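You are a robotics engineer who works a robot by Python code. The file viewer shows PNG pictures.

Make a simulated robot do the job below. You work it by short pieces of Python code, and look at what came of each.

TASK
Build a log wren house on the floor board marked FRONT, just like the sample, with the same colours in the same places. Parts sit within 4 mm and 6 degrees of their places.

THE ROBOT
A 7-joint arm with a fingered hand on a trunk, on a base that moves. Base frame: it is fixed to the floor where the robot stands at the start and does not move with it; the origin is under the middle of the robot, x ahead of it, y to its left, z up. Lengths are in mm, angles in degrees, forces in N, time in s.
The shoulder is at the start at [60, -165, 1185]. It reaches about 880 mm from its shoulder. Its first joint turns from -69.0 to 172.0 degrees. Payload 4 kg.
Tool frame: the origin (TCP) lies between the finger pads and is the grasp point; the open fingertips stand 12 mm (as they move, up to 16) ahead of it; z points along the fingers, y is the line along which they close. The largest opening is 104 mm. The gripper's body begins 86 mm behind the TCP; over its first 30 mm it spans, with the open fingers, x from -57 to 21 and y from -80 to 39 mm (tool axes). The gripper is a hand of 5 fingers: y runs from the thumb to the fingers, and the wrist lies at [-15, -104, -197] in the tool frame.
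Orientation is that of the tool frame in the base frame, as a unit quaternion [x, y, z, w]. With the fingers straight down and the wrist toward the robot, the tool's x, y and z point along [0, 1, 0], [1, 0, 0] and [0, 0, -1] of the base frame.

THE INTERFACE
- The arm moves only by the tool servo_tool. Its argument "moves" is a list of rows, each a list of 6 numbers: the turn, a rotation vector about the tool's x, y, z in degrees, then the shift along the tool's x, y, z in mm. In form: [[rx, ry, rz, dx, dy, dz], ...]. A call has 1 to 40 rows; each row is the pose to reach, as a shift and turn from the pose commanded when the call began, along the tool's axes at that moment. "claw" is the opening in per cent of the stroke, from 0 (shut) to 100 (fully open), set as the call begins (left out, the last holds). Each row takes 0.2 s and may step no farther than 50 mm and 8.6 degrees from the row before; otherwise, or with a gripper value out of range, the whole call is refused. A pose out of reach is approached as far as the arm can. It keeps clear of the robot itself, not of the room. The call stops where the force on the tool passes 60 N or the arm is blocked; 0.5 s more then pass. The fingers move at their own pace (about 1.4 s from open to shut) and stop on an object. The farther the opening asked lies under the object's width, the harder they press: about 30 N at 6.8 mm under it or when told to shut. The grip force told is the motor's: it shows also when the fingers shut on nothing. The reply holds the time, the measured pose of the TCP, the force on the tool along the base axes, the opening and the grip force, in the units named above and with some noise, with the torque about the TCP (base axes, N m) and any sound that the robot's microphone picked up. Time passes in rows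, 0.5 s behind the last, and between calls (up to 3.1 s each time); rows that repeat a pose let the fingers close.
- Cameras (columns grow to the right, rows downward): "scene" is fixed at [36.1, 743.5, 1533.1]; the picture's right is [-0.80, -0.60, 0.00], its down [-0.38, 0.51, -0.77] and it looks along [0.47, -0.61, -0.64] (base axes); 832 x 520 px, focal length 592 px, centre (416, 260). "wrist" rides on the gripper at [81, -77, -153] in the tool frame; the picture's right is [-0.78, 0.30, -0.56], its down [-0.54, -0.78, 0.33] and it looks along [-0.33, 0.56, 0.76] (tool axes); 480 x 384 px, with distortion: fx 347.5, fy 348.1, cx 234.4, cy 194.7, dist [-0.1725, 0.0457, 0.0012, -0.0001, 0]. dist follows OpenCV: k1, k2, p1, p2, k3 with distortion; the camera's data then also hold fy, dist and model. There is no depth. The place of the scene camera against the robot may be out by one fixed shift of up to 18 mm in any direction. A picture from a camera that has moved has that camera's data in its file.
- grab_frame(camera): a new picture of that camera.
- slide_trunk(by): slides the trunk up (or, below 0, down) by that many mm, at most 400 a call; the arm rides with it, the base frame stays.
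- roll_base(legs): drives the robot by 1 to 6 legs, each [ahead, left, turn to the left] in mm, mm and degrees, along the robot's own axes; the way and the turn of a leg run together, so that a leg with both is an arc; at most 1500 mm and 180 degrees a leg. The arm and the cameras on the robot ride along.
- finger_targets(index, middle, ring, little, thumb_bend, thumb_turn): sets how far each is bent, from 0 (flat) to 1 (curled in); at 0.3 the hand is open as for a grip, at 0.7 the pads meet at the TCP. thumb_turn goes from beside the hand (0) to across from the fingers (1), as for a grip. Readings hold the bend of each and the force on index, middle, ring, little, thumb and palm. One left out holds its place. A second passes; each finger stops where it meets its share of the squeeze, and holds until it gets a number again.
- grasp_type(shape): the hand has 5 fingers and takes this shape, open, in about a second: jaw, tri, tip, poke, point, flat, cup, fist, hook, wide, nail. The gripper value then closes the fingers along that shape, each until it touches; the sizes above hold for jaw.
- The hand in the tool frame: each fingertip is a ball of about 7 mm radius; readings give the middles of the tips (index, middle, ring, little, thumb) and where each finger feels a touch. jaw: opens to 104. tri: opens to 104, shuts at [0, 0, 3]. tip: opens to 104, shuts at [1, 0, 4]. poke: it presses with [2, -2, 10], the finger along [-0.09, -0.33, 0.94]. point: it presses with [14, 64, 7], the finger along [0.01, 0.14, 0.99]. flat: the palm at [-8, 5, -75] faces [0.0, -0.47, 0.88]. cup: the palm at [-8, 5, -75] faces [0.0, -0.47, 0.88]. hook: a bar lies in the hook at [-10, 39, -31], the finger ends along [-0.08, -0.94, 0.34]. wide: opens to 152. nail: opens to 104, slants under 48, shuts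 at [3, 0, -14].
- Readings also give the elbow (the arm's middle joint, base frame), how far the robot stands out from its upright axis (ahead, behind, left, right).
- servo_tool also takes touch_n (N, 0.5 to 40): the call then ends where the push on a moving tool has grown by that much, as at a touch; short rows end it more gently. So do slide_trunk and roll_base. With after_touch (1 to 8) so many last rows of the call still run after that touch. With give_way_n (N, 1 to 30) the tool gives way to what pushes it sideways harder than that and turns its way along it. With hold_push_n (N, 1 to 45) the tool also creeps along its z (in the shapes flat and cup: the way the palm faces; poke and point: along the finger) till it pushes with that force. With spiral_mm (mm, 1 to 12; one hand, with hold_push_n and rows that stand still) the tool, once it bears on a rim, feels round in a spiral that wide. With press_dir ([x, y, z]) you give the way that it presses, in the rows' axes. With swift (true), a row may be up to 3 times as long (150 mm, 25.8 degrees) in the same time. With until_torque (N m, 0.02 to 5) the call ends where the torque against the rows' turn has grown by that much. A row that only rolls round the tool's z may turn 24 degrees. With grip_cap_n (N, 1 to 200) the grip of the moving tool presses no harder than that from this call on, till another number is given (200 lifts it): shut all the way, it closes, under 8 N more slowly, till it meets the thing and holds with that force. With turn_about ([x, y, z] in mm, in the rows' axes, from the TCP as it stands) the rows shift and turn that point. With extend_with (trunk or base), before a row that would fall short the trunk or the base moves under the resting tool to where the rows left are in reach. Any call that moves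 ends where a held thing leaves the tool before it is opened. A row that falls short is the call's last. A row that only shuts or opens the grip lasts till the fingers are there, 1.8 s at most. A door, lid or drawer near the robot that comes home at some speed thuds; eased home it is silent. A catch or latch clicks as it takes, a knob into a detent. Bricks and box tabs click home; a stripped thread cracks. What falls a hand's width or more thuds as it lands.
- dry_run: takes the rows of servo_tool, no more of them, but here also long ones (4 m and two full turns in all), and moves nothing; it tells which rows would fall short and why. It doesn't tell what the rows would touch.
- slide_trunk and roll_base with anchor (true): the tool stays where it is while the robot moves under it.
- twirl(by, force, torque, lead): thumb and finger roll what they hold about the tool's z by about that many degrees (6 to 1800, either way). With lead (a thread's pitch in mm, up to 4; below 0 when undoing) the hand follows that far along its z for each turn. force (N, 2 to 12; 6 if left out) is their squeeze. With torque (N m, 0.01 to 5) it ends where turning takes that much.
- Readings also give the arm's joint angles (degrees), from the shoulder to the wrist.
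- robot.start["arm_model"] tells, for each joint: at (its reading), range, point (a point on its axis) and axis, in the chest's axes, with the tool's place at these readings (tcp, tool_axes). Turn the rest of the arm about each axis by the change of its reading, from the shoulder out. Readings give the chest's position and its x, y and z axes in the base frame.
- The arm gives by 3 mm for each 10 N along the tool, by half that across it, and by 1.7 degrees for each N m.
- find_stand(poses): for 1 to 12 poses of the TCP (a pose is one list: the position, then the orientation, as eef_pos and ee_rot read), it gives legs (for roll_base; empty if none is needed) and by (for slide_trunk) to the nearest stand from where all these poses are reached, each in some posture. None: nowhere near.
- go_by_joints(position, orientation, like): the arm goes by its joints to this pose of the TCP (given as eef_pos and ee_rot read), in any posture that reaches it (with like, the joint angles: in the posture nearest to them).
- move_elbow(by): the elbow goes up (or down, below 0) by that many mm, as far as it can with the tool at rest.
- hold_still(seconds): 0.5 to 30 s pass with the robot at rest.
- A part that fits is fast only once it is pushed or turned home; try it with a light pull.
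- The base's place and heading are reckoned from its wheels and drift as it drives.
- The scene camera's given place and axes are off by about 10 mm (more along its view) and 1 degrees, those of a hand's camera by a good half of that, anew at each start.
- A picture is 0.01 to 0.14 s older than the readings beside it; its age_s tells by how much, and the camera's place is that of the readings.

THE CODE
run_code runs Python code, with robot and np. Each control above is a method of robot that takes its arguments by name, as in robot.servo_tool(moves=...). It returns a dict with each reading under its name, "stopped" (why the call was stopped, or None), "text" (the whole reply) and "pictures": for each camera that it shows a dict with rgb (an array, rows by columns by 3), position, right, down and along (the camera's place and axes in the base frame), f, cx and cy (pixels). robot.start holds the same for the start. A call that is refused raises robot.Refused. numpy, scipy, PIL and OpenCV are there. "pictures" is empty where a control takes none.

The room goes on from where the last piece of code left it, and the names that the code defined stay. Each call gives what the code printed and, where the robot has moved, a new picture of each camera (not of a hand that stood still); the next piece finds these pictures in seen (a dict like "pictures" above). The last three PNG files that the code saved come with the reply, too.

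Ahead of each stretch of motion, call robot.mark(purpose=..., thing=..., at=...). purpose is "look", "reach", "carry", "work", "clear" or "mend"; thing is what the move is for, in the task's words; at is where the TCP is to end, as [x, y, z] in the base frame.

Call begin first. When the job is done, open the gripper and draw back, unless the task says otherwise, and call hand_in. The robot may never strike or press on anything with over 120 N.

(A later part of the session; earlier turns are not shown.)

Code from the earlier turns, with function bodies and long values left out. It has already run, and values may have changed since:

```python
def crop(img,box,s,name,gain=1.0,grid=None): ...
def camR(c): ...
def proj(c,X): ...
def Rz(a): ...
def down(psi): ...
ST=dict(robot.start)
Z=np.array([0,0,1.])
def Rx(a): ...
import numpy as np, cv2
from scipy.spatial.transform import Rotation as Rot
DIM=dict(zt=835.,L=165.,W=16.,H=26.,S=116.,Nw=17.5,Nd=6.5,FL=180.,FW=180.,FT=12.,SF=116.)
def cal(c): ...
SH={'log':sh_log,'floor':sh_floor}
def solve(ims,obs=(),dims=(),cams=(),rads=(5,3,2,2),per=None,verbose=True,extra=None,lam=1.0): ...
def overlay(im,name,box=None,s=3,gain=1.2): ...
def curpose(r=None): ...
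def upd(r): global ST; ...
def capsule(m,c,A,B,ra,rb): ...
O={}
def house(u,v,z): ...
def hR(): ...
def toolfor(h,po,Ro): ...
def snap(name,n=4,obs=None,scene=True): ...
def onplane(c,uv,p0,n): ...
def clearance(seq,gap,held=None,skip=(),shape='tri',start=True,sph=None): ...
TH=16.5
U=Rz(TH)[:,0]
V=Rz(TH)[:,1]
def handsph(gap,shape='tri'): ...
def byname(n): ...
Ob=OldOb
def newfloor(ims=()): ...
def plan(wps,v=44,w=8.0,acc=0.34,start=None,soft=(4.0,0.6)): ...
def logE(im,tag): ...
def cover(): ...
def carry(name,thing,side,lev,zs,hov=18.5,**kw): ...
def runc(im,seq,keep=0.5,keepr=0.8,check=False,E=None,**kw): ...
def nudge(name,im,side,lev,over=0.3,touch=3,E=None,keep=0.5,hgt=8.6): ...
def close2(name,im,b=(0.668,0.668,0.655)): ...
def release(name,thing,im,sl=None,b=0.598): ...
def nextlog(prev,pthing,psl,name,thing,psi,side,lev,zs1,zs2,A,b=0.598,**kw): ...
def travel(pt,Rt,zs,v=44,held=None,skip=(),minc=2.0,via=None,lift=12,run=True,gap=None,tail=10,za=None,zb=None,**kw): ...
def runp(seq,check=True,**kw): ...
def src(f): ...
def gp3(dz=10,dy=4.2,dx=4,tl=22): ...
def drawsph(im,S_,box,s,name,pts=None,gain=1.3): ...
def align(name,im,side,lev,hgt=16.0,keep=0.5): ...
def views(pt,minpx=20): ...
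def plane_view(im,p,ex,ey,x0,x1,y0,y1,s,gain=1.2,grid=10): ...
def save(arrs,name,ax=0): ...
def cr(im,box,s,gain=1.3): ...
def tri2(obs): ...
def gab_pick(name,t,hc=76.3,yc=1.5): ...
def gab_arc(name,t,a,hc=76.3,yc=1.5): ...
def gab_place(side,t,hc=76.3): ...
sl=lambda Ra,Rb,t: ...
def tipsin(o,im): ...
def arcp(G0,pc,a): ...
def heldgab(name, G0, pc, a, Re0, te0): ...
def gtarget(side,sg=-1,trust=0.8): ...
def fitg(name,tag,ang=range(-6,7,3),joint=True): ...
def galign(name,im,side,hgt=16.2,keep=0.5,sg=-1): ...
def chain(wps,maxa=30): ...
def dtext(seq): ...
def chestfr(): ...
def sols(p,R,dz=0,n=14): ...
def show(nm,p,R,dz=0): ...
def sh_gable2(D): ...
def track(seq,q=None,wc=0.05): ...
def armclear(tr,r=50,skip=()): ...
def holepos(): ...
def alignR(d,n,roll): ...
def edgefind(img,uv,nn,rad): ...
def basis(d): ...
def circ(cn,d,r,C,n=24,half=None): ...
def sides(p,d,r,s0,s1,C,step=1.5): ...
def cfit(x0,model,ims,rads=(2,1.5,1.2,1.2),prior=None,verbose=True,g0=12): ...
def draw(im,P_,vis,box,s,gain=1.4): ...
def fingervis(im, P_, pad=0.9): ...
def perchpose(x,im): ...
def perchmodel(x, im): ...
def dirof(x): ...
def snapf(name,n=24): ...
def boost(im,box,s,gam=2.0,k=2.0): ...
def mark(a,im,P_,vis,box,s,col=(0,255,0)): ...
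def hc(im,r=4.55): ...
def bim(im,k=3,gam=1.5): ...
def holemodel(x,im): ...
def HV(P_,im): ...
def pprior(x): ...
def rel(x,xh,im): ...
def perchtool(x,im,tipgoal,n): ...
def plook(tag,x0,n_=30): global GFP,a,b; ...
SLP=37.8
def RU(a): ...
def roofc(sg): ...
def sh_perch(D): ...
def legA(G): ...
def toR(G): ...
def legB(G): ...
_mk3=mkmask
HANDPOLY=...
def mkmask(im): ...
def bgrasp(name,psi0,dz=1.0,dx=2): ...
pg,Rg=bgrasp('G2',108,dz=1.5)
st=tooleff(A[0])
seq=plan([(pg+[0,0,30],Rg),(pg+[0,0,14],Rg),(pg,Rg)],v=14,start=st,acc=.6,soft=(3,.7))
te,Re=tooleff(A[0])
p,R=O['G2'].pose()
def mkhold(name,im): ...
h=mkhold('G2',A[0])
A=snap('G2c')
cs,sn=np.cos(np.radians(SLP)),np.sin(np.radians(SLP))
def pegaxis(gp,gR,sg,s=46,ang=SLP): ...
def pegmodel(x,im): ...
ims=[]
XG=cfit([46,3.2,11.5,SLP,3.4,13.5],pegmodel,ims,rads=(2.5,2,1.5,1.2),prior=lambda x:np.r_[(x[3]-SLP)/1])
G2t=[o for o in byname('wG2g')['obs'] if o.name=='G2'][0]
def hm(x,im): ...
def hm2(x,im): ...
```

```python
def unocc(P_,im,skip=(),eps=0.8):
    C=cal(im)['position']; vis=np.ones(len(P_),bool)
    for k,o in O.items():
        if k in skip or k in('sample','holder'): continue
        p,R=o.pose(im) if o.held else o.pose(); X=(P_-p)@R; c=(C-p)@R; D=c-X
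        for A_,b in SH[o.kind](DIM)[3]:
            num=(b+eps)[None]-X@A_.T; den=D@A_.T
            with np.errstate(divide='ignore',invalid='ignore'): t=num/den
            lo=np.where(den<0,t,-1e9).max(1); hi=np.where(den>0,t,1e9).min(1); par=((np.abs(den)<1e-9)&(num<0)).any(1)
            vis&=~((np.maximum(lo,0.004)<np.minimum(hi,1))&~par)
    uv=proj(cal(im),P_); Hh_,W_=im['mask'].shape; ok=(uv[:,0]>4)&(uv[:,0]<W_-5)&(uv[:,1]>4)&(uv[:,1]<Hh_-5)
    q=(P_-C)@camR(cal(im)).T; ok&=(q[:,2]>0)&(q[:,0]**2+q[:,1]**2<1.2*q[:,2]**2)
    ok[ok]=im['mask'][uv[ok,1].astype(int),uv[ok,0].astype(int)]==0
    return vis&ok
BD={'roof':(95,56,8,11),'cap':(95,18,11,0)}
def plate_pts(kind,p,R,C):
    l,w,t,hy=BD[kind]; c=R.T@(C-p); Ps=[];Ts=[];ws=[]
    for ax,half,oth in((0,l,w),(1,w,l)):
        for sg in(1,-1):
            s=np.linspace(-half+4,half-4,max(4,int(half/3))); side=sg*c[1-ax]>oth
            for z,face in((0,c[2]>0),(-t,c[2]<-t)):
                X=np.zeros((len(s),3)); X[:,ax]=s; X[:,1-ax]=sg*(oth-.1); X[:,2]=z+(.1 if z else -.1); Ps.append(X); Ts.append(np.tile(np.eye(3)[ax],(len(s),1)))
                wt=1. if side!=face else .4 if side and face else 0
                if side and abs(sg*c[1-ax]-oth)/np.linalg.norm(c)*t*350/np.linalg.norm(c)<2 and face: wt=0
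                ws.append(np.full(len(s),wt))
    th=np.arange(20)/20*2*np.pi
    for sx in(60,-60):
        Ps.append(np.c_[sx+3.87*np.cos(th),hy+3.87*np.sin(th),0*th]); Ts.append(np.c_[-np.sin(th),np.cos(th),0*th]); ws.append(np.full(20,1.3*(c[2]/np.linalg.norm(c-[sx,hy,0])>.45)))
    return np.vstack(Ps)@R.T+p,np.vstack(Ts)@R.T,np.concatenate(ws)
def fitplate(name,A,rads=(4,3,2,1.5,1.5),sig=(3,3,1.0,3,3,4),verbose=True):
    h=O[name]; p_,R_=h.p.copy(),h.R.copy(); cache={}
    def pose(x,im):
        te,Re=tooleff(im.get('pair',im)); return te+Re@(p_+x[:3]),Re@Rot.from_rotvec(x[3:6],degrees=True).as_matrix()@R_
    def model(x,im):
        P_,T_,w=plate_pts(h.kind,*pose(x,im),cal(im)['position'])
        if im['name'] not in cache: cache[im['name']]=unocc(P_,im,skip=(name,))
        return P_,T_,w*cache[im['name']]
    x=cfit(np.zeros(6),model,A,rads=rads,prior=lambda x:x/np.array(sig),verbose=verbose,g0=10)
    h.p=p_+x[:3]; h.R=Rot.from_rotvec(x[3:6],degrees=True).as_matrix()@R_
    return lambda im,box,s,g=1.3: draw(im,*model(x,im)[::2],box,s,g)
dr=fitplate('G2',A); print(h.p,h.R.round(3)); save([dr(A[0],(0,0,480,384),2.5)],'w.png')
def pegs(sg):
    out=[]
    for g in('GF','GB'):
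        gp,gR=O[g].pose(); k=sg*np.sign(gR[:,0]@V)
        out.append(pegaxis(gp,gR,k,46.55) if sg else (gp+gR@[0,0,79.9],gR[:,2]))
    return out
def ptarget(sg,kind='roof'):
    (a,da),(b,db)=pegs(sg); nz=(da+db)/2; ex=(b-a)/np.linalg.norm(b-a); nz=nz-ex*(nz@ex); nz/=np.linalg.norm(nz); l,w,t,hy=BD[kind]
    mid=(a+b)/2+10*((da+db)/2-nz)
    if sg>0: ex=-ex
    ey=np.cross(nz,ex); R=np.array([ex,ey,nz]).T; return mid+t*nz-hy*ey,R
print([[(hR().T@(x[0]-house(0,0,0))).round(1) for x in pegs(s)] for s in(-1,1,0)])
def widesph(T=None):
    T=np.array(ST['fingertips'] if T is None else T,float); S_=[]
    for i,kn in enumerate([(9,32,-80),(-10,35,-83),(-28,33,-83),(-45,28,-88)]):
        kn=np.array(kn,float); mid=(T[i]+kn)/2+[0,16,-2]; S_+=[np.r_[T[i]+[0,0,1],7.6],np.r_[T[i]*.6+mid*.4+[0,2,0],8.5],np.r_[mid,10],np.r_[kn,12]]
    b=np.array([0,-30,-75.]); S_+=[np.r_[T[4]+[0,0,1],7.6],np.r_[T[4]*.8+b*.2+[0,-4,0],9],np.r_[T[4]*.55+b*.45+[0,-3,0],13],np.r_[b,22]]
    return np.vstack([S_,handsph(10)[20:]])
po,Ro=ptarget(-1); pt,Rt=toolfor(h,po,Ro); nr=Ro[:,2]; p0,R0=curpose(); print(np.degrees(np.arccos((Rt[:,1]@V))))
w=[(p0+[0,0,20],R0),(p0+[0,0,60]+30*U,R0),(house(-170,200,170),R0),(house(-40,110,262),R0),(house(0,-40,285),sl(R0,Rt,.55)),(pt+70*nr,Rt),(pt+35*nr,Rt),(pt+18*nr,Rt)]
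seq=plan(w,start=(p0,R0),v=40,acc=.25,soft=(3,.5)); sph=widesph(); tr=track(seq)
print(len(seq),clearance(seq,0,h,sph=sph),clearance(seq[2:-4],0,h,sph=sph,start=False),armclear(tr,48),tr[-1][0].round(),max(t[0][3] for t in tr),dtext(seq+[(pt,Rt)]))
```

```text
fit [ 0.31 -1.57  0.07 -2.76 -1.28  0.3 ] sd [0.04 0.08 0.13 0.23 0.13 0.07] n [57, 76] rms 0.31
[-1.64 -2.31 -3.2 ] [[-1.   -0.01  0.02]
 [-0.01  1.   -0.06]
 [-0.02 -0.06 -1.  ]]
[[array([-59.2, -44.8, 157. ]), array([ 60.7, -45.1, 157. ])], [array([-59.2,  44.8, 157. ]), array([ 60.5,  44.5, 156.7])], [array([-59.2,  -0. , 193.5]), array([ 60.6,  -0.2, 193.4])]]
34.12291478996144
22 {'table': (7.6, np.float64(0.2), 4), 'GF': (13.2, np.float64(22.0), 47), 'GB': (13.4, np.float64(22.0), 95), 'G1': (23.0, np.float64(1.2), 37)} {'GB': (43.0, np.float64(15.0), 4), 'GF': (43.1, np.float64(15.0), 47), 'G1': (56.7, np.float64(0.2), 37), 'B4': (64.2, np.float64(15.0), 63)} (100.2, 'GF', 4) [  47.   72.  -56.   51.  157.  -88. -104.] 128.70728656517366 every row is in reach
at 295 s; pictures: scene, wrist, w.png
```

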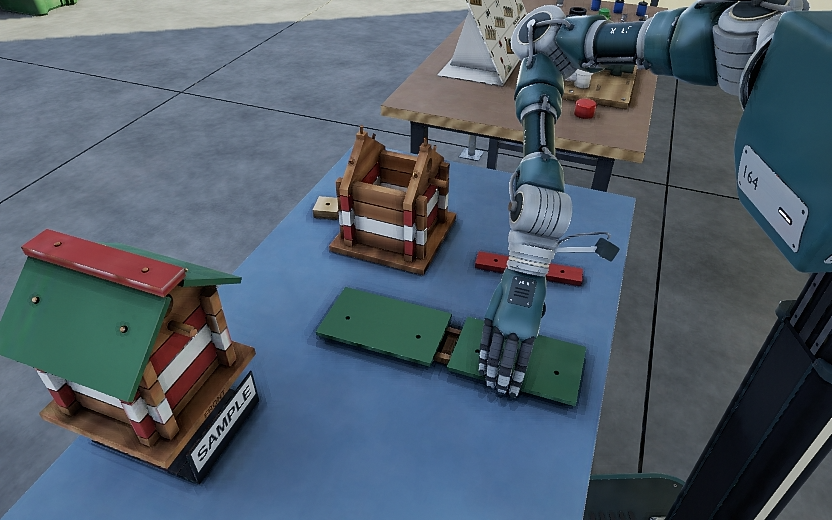

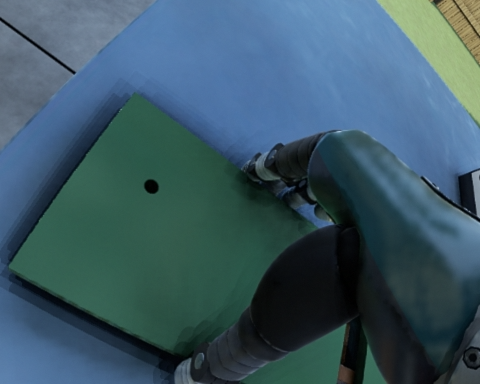

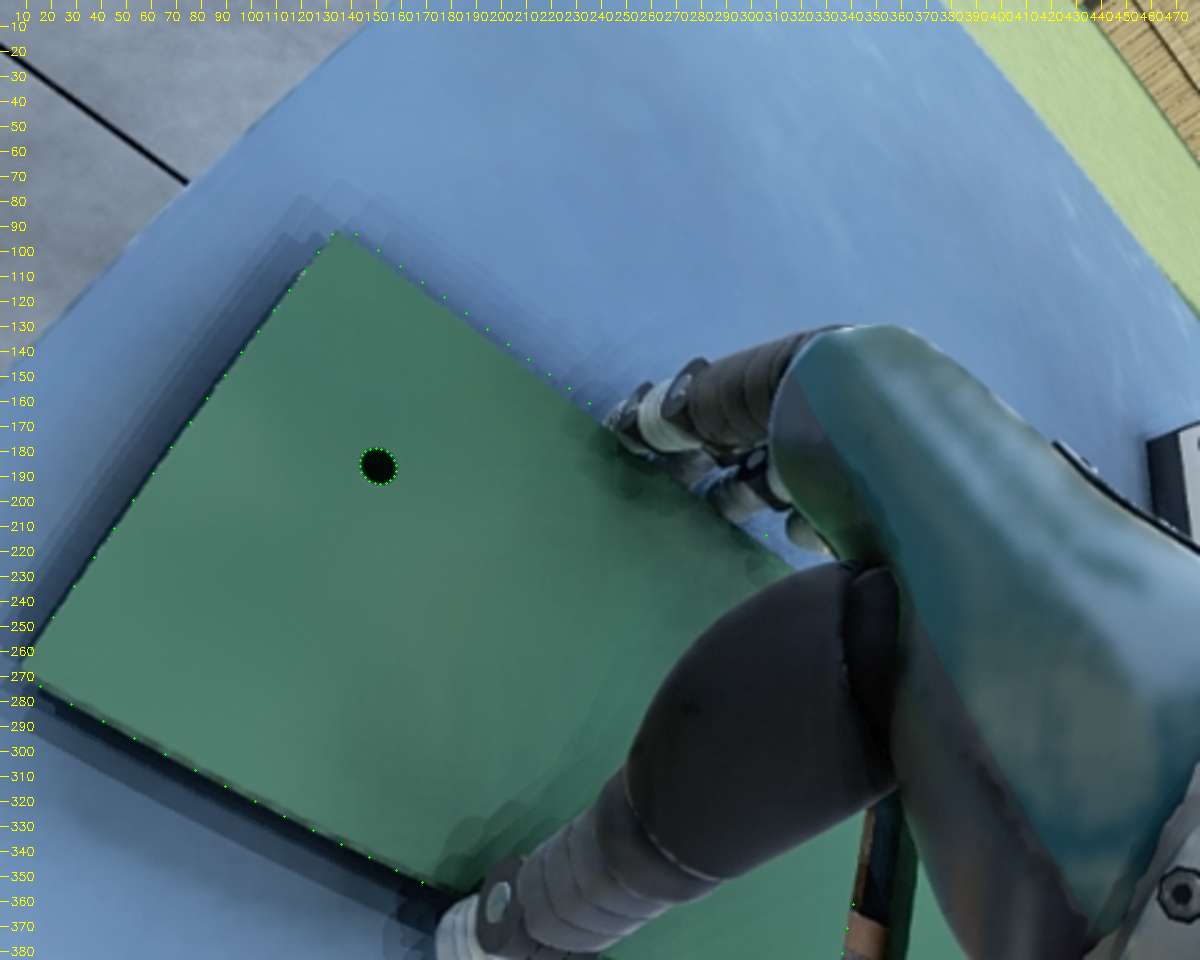

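```python
print(A[0].get('dp'))
h.p=np.array([-1.96,-1.6,-3.15]); h.R=np.diag([-1,1,-1.])
dr=fitplate('G2',A[:1],rads=(3,2,1.5,1.5)); print(h.p,h.R.round(3))
save([dr(A[0],(0,80,130,300),5),dr(A[0],(120,80,250,300),5)],'w.png',1)
c=cal(A[0]); te,Re=tooleff(A[0]); P_,T_,w=plate_pts('roof',te+Re@h.p,Re@h.R,c['position']); vis=unocc(P_,A[0],skip=('G2',))*w
uv=proj(c,P_); t=proj(c,P_+.2*T_)-uv; t/=np.linalg.norm(t,axis=1)[:,None]; nn=np.c_[t[:,1],-t[:,0]]; d,g=edgefind(A[0]['rgb'],uv,nn,3)
Xl=(P_-te-Re@h.p)@(Re@h.R)
for i in np.where(vis>0)[0][::2]: print(Xl[i].round(0),round(d[i],2),round(g[i]),end=' | ')
```

```text
[-0.05 -0.    0.02  0.   -0.    0.  ]
fit [ 0.16 -0.37  0.48 -0.03  0.08  0.28] sd [0.04 0.07 0.11 0.17 0.1  0.07] n [63] rms 0.12
[-1.8  -1.97 -2.67] [[-1.   -0.01 -0.  ]
 [-0.01  1.   -0.  ]
 [ 0.   -0.   -1.  ]]
[-91.  56.  -0.] 0.06 12 | [-79.  56.  -0.] -0.13 11 | [-67.  56.  -0.] 0.0 11 | [-55.  56.  -0.] 0.07 11 | [-42.  56.  -0.] -0.09 13 | [-30.  56.  -0.] 0.29 12 | [36. 56. -0.] 0.06 36 | [-91. -56.  -8.] 0.09 23 | [-79. -56.  -8.] -0.06 36 | [-67. -56.  -8.] -0.17 47 | [-55. -56.  -8.] 0.13 37 | [-42. -56.  -8.] 0.06 37 | [-30. -56.  -8.] -0.03 35 | [-18. -56.  -8.] -0.18 32 | [ 95. -28.  -0.] -0.06 26 | [-95. -52.  -0.] -0.05 50 | [-95. -40.  -0.] 0.04 49 | [-95. -28.  -0.] -0.08 54 | [-95. -15.  -0.] 0.13 54 | [-95.  -3.  -0.] -0.12 55 | [-95.   9.  -0.] -0.01 44 | [-95.  21.  -0.] 0.1 36 | [-95.  34.  -0.] 0.17 36 | [-95.  46.  -0.] -0.26 12 | [-56.  11.  -0.] -0.02 54 | [-57.  13.   0.] 0.03 50 | [-59.  15.  -0.] -0.16 50 | [-61.  15.   0.] -0.11 50 | [-63.  13.   0.] 0.0 50 | [-64.  11.   0.] 0.01 51 | [-63.   9.   0.] -0.06 51 | [-61.   7.   0.] 0.02 57 | [-59.   7.   0.] -0.12 58 | [-57.   9.   0.] -0.03 56 |
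at 295 s; pictures: w.png
```

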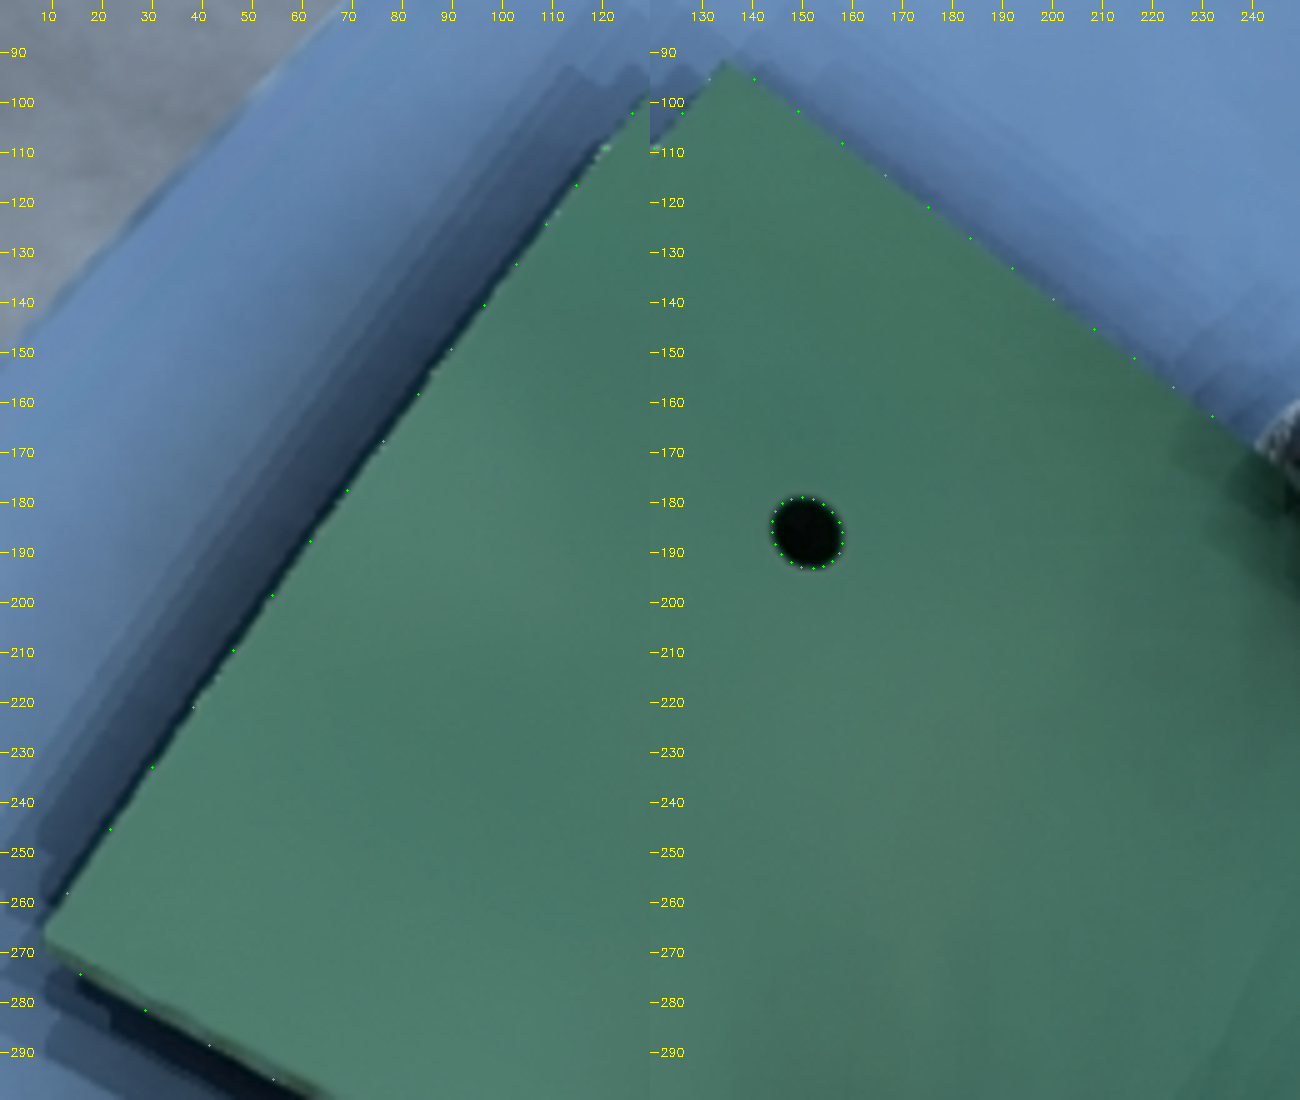

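```python
def pscore(name,im):
    h=O[name]; c=cal(im); p,R=h.pose(im); P_,T_,w=plate_pts(h.kind,p,R,c['position']); w=w*unocc(P_,im,skip=(name,))
    uv=proj(c,P_); t=proj(c,P_+.2*T_)-uv; t/=np.linalg.norm(t,axis=1)[:,None]; d,g=edgefind(im['rgb'],uv,np.c_[t[:,1],-t[:,0]],1.5)
    return float((w*(g>3)*np.exp(-d**2/.32)).sum()),float(w.sum())
def mfit(name,A,dys=(-2,0,2),yaws=(-1.5,0,1.5),scene=True):
    h=O[name]; p_,R_=h.p.copy(),h.R.copy(); best=None
    for dy in dys:
        for a in yaws:
            h.p=p_+[0,dy,0]; h.R=Rz(a)@R_; fitplate(name,A[:1],rads=(4,3,2,1.5),verbose=False); s=pscore(name,A[0])
            if best is None or s[0]>best[0][0]: best=(s,h.p.copy(),h.R.copy())
    h.p,h.R=best[1:]; print('wrist only',np.round(best[0]),h.p.round(2),Rot.from_matrix(h.R@np.diag(np.sign(np.diag(h.R)))).as_rotvec(degrees=True).round(2))
    dr=fitplate(name,A if scene else A[:1],rads=(1.5,1.2,1.2)); print('  joint',np.round(pscore(name,A[0])),h.p.round(2),Rot.from_matrix(h.R@np.diag(np.sign(np.diag(h.R)))).as_rotvec(degrees=True).round(2))
    return dr
def holeerr(name,im,sg):
    h=O[name]; p,R=h.pose(im); l,w,t,hy=BD[h.kind]; hs=[p+R@[s,hy,-t] for s in(60,-60)]; out=[]
    for b,d in pegs(sg):
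        x=min(hs,key=lambda x:np.linalg.norm(x-b)); e=x-b; ex=hR()[:,0]; out.append([e@ex,e@np.cross(d,ex),e@d])
    return np.round(out,2)
def plateview(name,tag,sg,**kw):
    f=newfloor(); h0=O[name]; h=Ob(name+tag,h0.kind,h0.p.copy(),h0.R.copy(),held=True); O[name]=h; A=snap(name+tag,n=8)
    dr=mfit(name,A,scene=False,**kw); h.fit=False
    for im in A: im['obs']=[o for o in im['obs']]
    solve(A,[],rads=(4,3),per=(0.8,0.002),verbose=False); solve(A,[f],rads=(3,2,1.5),per=(0.8,0.002),lam=3)
    print('holes-pegs (wrist)',holeerr(name,A[0],sg).tolist())
    dr=fitplate(name,A,rads=(1.5,1.2,1.2)); print('holes-pegs (both) ',holeerr(name,A[0],sg).tolist(),'floor',f.p[:2].round(2),round(f.yaw(),2),'dp',np.round(A[0]['dp'][:3],2)); logE(A[0],name+tag)
    return A,dr
h=O['G2']; po,Ro=ptarget(-1); pt,Rt=toolfor(h,po,Ro); nr=Ro[:,2]; p0,R0=curpose()
w=[(p0+[0,0,20],R0),(p0+[0,0,60]+30*U,R0),(house(-170,200,170),R0),(house(-40,110,258),R0),(house(0,-40,280),sl(R0,Rt,.55)),(pt+70*nr,Rt),(pt+35*nr,Rt),(pt+18*nr,Rt)]
seq=plan(w,start=(p0,R0),v=40,acc=.25,soft=(3,.5)); cl=clearance(seq[2:-4],0,h,sph=widesph(),start=False); t=dtext(seq+[(pt,Rt)]); print(len(seq),cl,t)
assert t.startswith('every') and min(v[0] for v in cl.values())>25
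robot.mark(purpose='carry',thing='roof board',at=pt.tolist()); runp(seq); print(ST['fingertips'],ST['finger forces'],ST.get('touch'))
A,dr=plateview('G2','p',-1)
overlay(A[0],'w.png',s=2.5); overlay(A[1],'s.png',(320,60,520,280),5)
```

```text
22 {'GF': (41.9, np.float64(8.8), 16), 'GB': (42.9, np.float64(15.0), 95), 'G1': (56.2, np.float64(0.2), 38), 'B4': (63.7, np.float64(15.0), 63)} every row is in reach
  ran 22 rows; exec err uvz [-289.1  303.8 -134.7] [-36.41 -10.98   1.22] F [-0.8, -0.5, 0.6] q [  72.   56. -113.  129.   43.  -34.   22.] stopped in row 4: the held thing left the tool; the commanded pose is now the measured one
[[5.6, 48.7, 4.3], [-11.2, 48.7, 3.7], [-26.7, 50.3, 0.3], [-43.0, 53.6, -17.7], [0.2, -49.0, 2.7]] [0.0, 0.1, 0.0, 0.1, 0.0, 0.0] None
wrist only [13. 76.] [ 0.77 -7.2  -2.7 ] [-0.42  0.3   0.08]
fit [ 0.06 -0.09 -0.01 -0.12 -0.07  0.08] sd [0.67 0.16 0.97 1.97 2.48 0.27] n [14] rms 0.08
  joint [13. 76.] [ 0.83 -7.28 -2.71] [-0.54  0.23  0.15]
rms {'sG2p': (0.22, 134)}
holes-pegs (wrist) [[-172.42, 148.17, -276.46], [-292.32, 149.56, -276.51]]
fit [0.33 0.   0.06 0.25 0.09 0.  ] sd [0.85 0.16 0.9  1.81 1.67 0.19] n [12, 9] rms 0.12
holes-pegs (both)  [[-172.76, 148.01, -276.6], [-292.66, 149.4, -276.66]] floor [639.71  33.58] 16.43 dp [0. 0. 0.]
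E G2p [-0.38 -0.65 -0.55 -0.21  0.21 -0.23 -0.38 -0.65 -0.55]
at 299 s; pictures: scene, wrist, w.png, s.png
```

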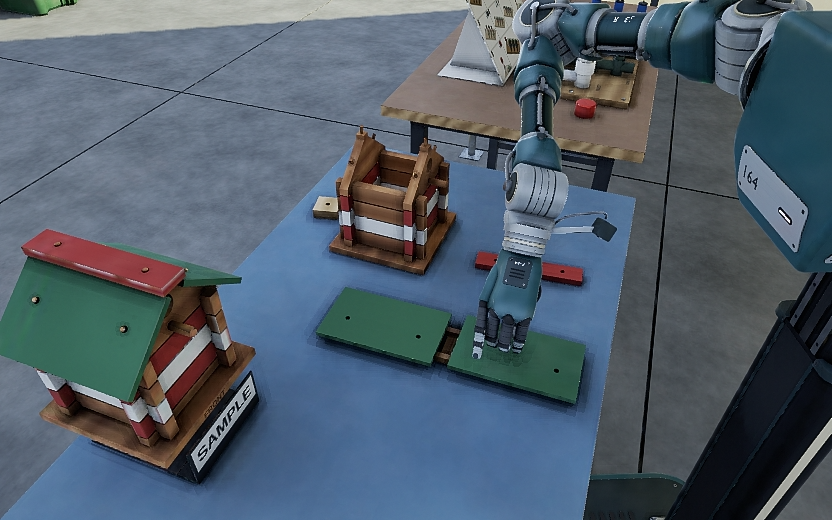

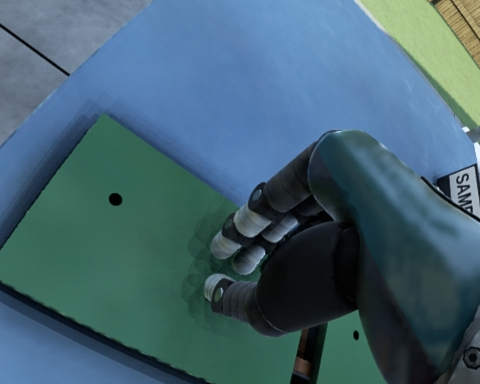

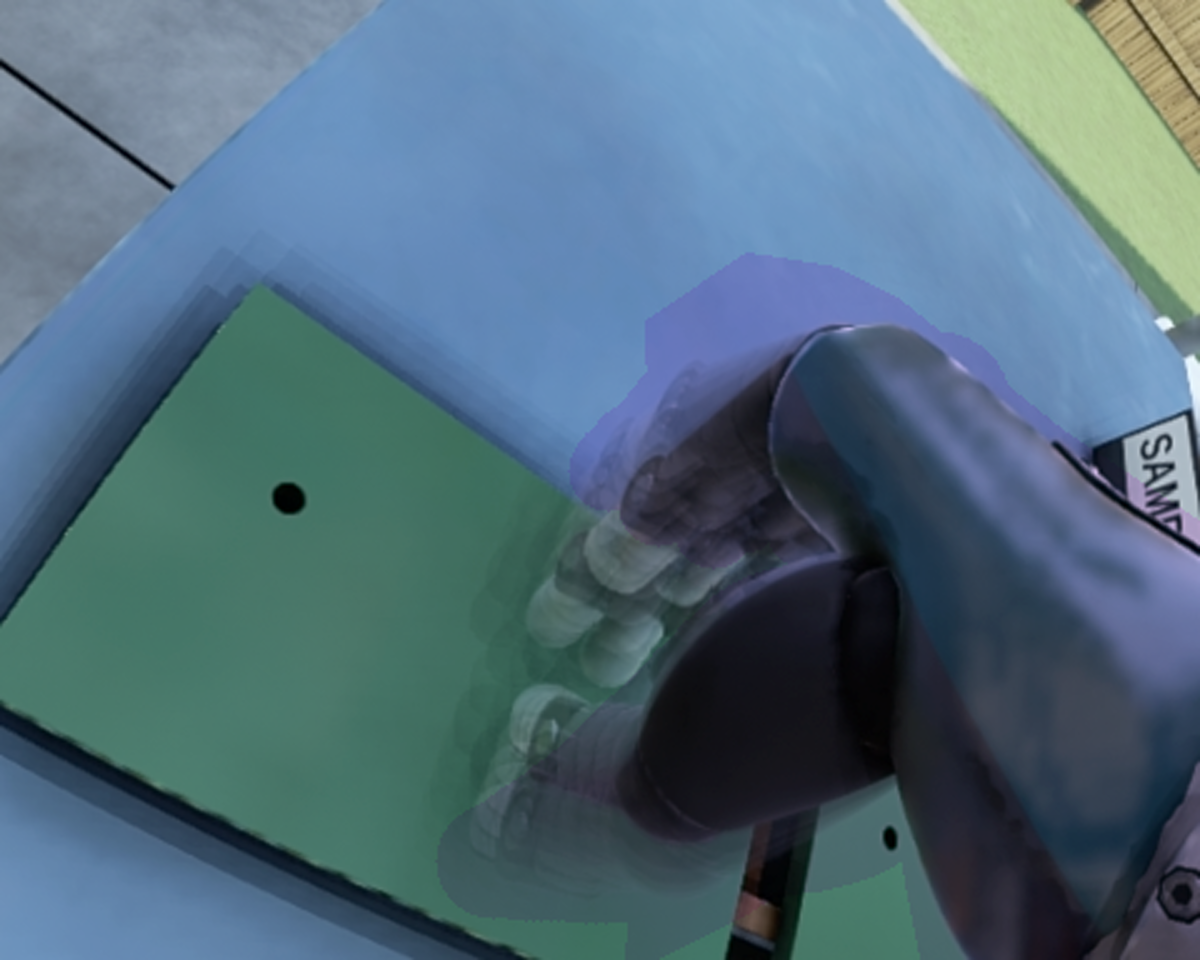

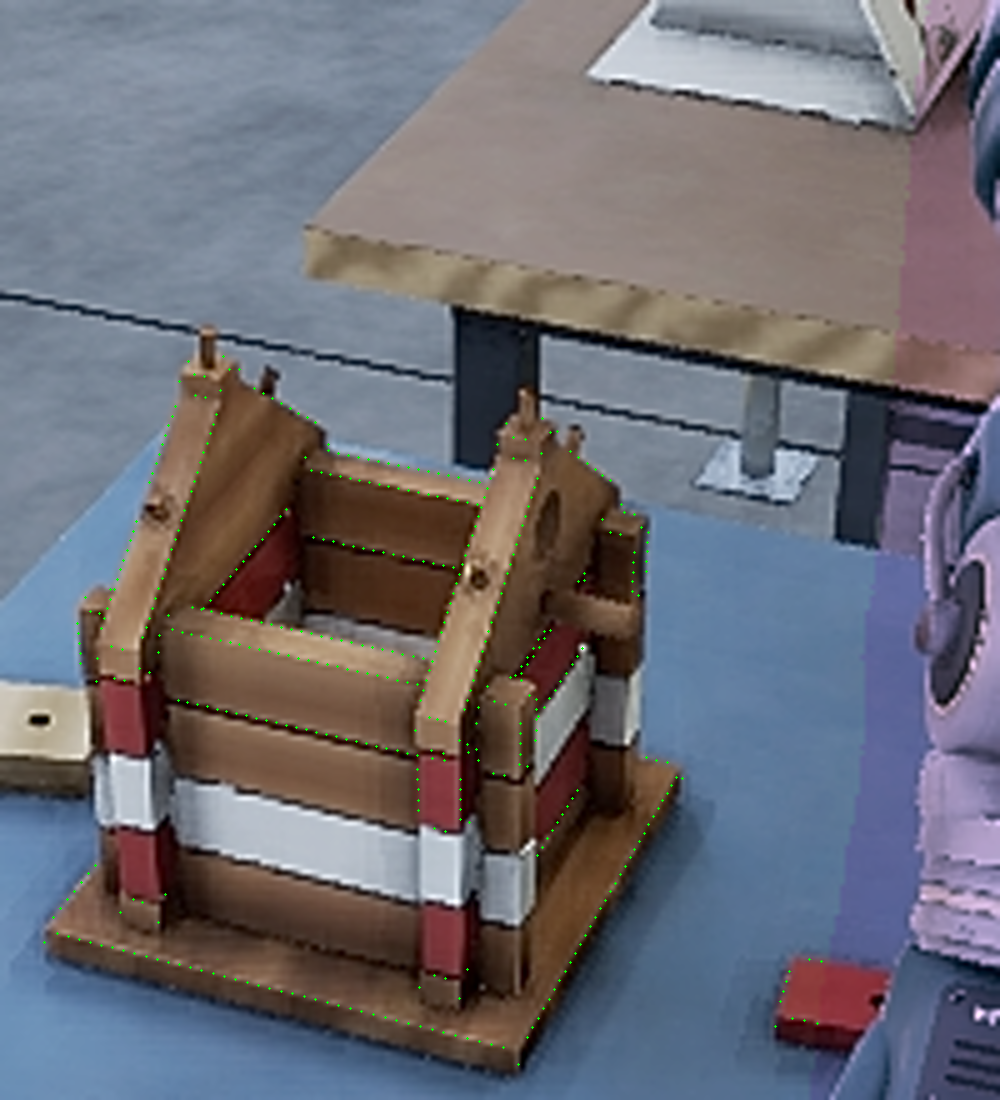

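```python
im=byname('wG2c'); te,Re=tooleff(im); c=cal(im)
crop(im['rgb'],(150,300,290,384),8,'a.png',gain=1.6,grid=5); crop(im['rgb'],(230,120,340,230),9,'b.png',gain=1.6,grid=5)
def attool(im,uv,x):
    te,Re=tooleff(im); return (Re.T@(onplane(cal(im),uv,te+Re@[x,0,0],Re[:,0])[0]-te)).round(1)
print('thumb IP',attool(im,(200,360.5),8),'index DIP',attool(im,(252,166),14),'PIP',attool(im,(270.5,157),15))
im2=byname('wG2g'); print('g: thumb IP',attool(im2,(202.5,376),8),'index DIP',attool(im2,(260,149.5),14),'PIP',attool(im2,(281,137.5),15))
im3=byname('wB4c'); print(im3['st']['fingertips'])
print(ST['clock'])
o=Ob('G2','roof',G2t.p.copy(),G2t.R.copy(),zf=G2t.zf); O['G2']=o; O['floor'].p[:2]=(639.6,33.5)
upd(robot.dry_run(moves=[[0]*6])) if False else None
```

```text
thumb IP [  8.  -59.  -19.4] index DIP [ 14.   51.6 -13.9] PIP [ 15.   46.5 -34.1]
g: thumb IP [  8.  -65.1 -25.7] index DIP [ 14.   64.  -16.5] PIP [ 15.   59.1 -38.6]
[[5.6, 12.5, 4.0], [-11.6, 12.1, 3.0], [-24.8, -6.4, -54.8], [-36.2, -8.7, -62.1], [0.1, -14.0, 2.6]]
296.2
at 299 s; pictures: a.png, b.png
```

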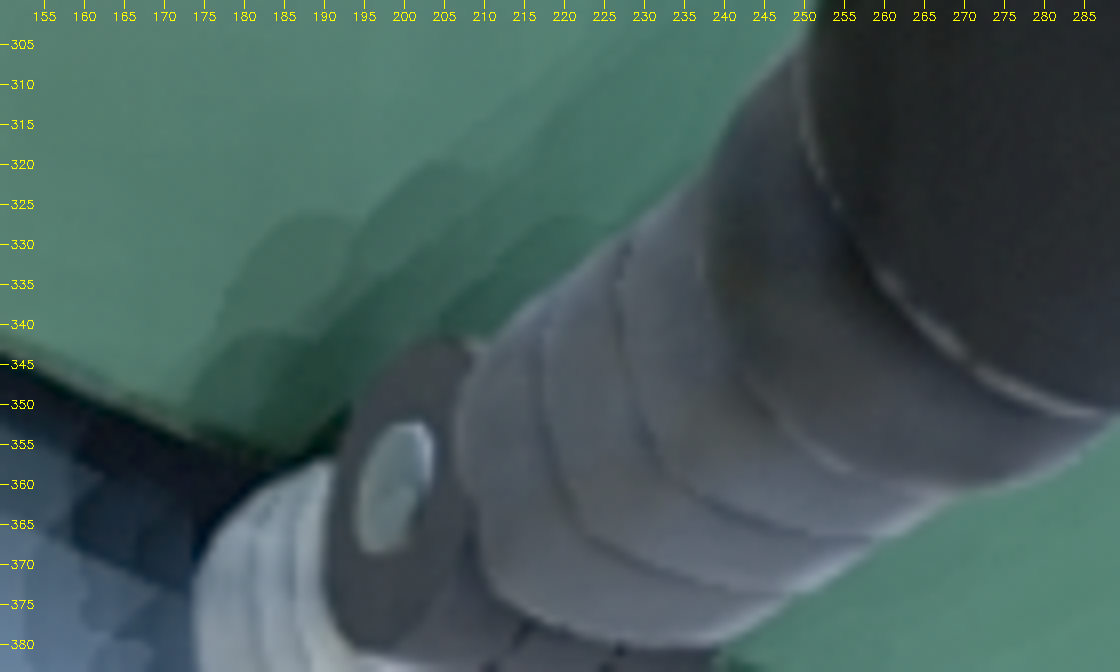

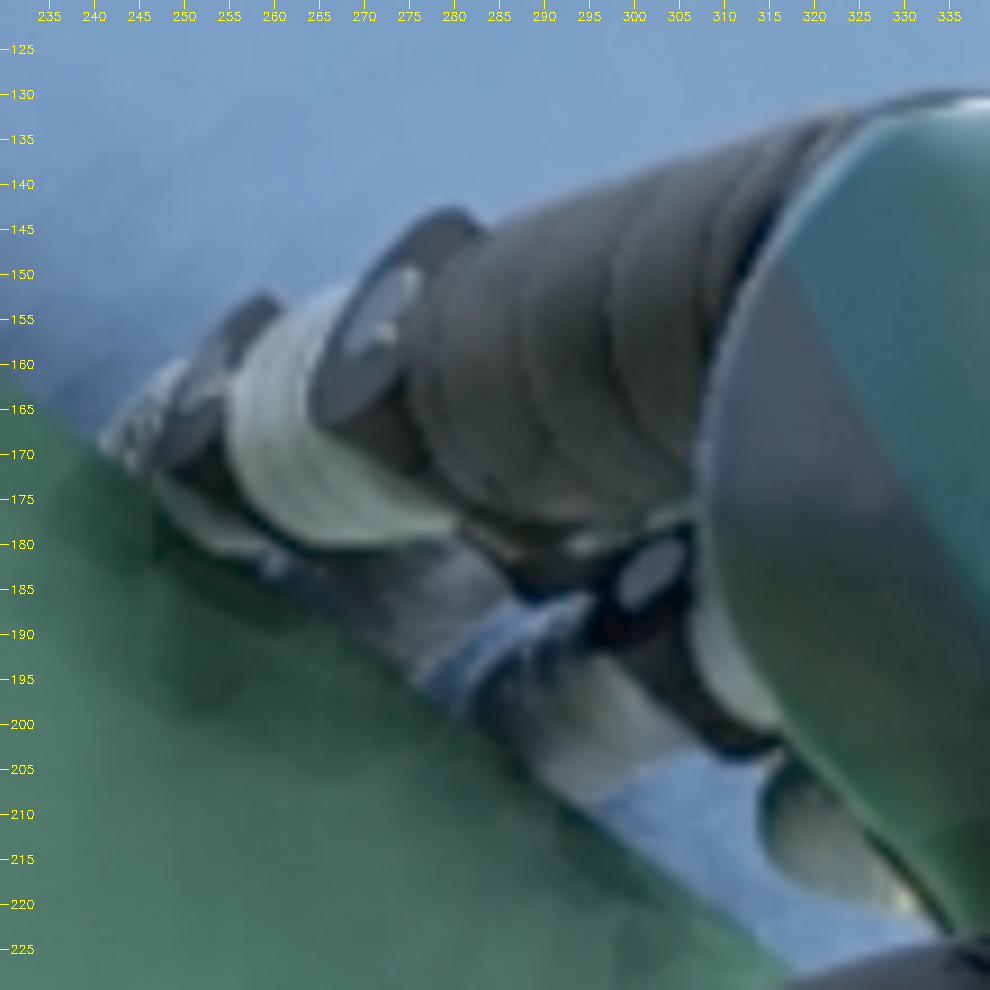

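```python
robot.mark(purpose='mend',thing='roof board',at=(O['G2'].pose()[0]-8*Z).tolist())
upd(robot.servo_tool(moves=[[0]*6],claw=84,grip_cap_n=5)); print(ST['fingertips'],ST['finger_gap'])
A=snap('G2b',n=8); o=O['G2']; solve(A,[],rads=(3,2),per=(0.8,0.002),verbose=False)
def fitlying(name,A,starts=((0,0),(0,-3),(0,-6),(0,3))):
    o=O[name]; p_,R_=o.pose(); best=None
    def pose(x): return p_+[x[0],x[1],0],Rz(x[2])@R_
    def model(x,im):
        P_,T_,w=plate_pts(o.kind,*pose(x),cal(im)['position']); return P_,T_,w*unocc(P_,im,skip=(name,))
    for du,dv in starts:
        x=cfit(np.r_[(du*U+dv*V)[:2],0],model,A,rads=(5,4,3,2,1.5),verbose=False,g0=10); s=0
        for im in A:
            c=cal(im); P_,T_,w=model(x,im); uv=proj(c,P_); t=proj(c,P_+.2*T_)-uv; t/=np.linalg.norm(t,axis=1)[:,None]; d,g=edgefind(im['rgb'],uv,np.c_[t[:,1],-t[:,0]],1.5); s+=(w*(g>3)*np.exp(-d**2/.32)).sum()
        if best is None or s>best[0]: best=(s,x)
    x=best[1]; o.p=o.p+[x[0],x[1],0]; o.R=Rz(x[2])@o.R; print(name,'shift uv',(Rz(-TH)@[x[0],x[1],0])[:2].round(1),'turn',round(x[2],2),'score',round(best[0]))
    return lambda im,box,s,g=1.3: draw(im,*model(x,im)[::2],box,s,g)
dr=fitlying('G2',A); save([dr(A[0],(0,0,480,384),2.5)],'w.png'); save([dr(A[1],(300,260,620,420),4)],'s.png')
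```

```text
[[5.7, 70.9, -4.2], [-10.9, 70.5, -3.0], [-27.6, 72.0, -6.7], [-41.6, 64.8, -25.1], [-0.3, -72.5, -5.0]] 128.1
G2 shift uv [ 0.2 -6.1] turn -0.33 score 109
at 301 s; pictures: scene, wrist, w.png, s.png
```

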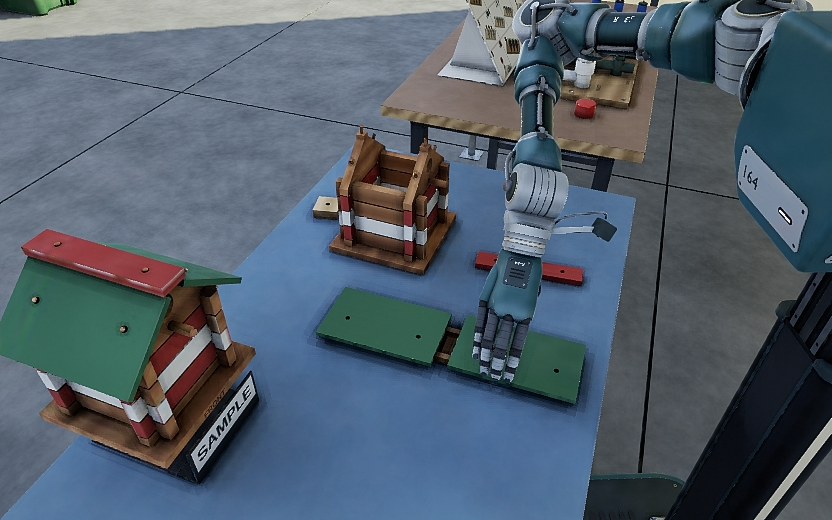

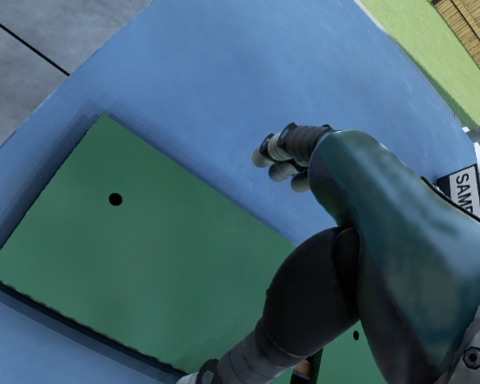

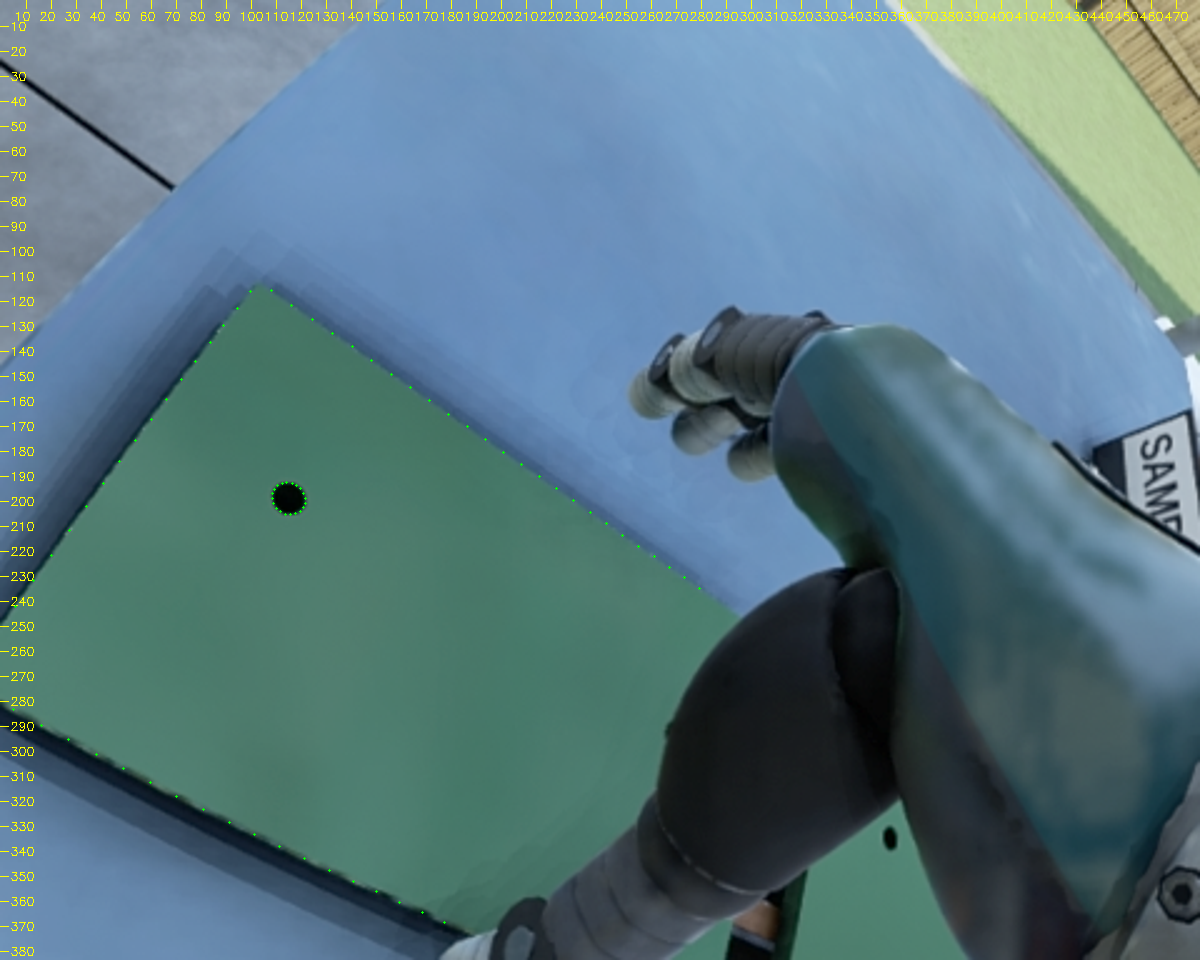

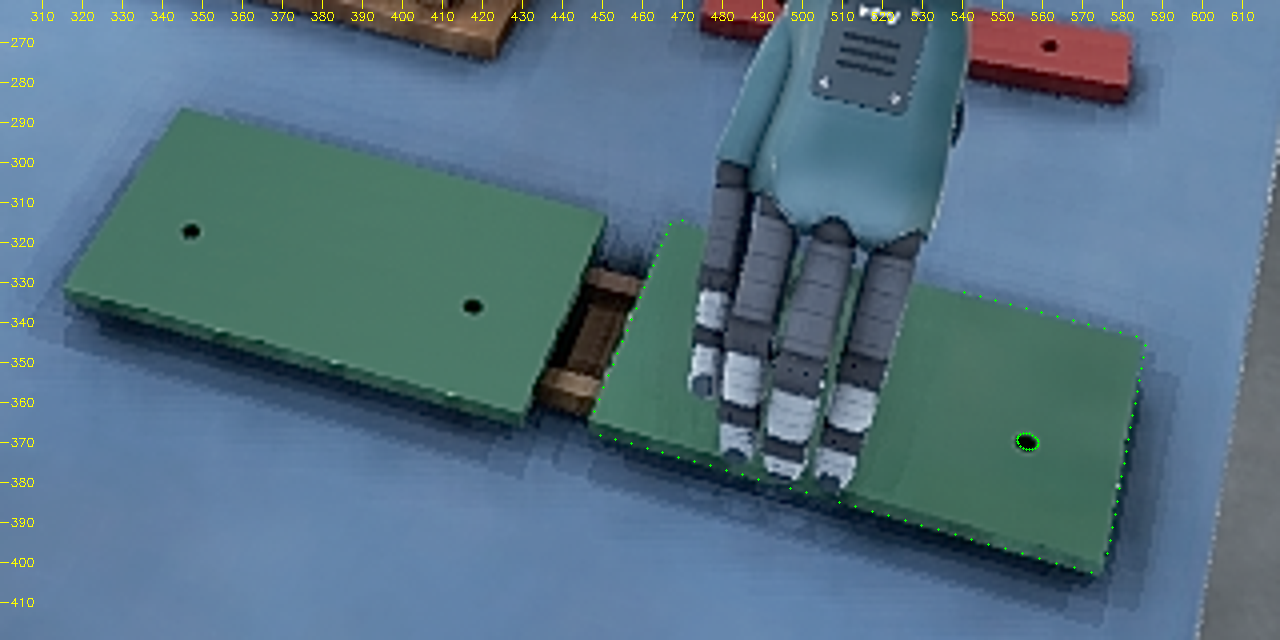

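```python
def bgrasp2(name,psi0,depth=7.6,dx=2,tilt=1.4):
    p,R=O[name].pose(); psi=O[name].yaw()+90; psi+=180*np.round((psi0-psi)/180); Rt=down(psi)
    Rt2=Rt@Rx(-tilt); assert (Rt2@[0,-60,0])[2]<0
    return p-depth*Z+dx*Rt[:,0]+0.5*Rt[:,1],Rt2
pg,Rg=bgrasp2('G2',108); st=tooleff(A[0]); print(st[0][2]-pg[2])
seq=plan([(pg+[0,0,20],Rg),(pg+[0,0,9],Rg),(pg,Rg)],v=10,start=st,acc=.6,soft=(3,.7))
runc(A[0],seq,keep=.6,check=True); print(ST['fingertips'],ST['finger_gap'],ST['finger forces'])
A=snap('G2g2'); dr=fitlying('G2',A[:1],starts=((0,0),)); te,Re=tooleff(A[0]); p,R=O['G2'].pose(); print(((np.array(ST['fingertips'])@Re.T+te-p)@R).round(1))
upd(robot.servo_tool(moves=[[0]*6],claw=0,grip_cap_n=5)); print(ST['fingertips'],ST['finger_gap'],ST['finger forces'],ST.get('touch'),ST['ft_force'],ST.get('mean force'),ST['finger_force'],ST['bend'])
h=mkhold('G2',A[0]); print(h.p)
A=snap('G2c2'); dr=mfit('G2',A,scene=False); save([dr(A[0],(0,0,480,384),2.5)],'w.png')
```

```text
36.60762034408674
E wG2b [-0.64 -0.57 -0.11 -0.19  0.21 -0.17 -0.14 -0.54 -0.6 ]
  ran 6 F [-0.4, 0.3, -0.6] M [-0.01, 0.02, 0.03] 
[[5.7, 70.9, -4.2], [-10.9, 70.5, -3.0], [-27.6, 72.0, -6.7], [-41.6, 64.8, -25.1], [0.9, -71.4, -4.7]] 127.9 [0.0, 0.0, 0.0, 0.0, 0.0, 0.0]
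G2 shift uv [0.8 1.6] turn 0.17 score 43
[[ -8.1  70.2  -0.8]
 [  8.5  69.8  -2.1]
 [ 25.2  71.1   1.6]
 [ 39.2  63.3  19.8]
 [ -4.2 -72.1  -3.9]]
[[6.1, 62.4, 0.4], [-10.9, 60.3, 3.2], [-26.8, 60.5, 0.4], [-42.8, 52.6, -16.2], [0.9, -64.1, -1.5]] 110.7 [3.5, 1.3, 1.4, 0.0, 7.1, 0.1] [[6.0, 54.8, -6.5], [-10.5, 53.9, 2.0], [-27.9, 54.3, -1.1], None, [0.4, -57.0, -8.7]] [0.8, -0.7, 2.2] [0.02, 0.19, 0.41] 5.0 [0.29, 0.3, 0.3, 0.35, 0.38, 0.97]
[-2.84  0.75 -6.79]
wrist only [69. 77.] [-2.73 -1.6  -7.63] [ 1.66  0.   -0.32]
fit [-0.   -0.    0.    0.04  0.01  0.  ] sd [0.03 0.08 0.11 0.19 0.12 0.07] n [70] rms 0.11
  joint [64. 77.] [-2.73 -1.6  -7.62] [ 1.7   0.01 -0.31]
at 304 s; pictures: scene, wrist, w.png
```

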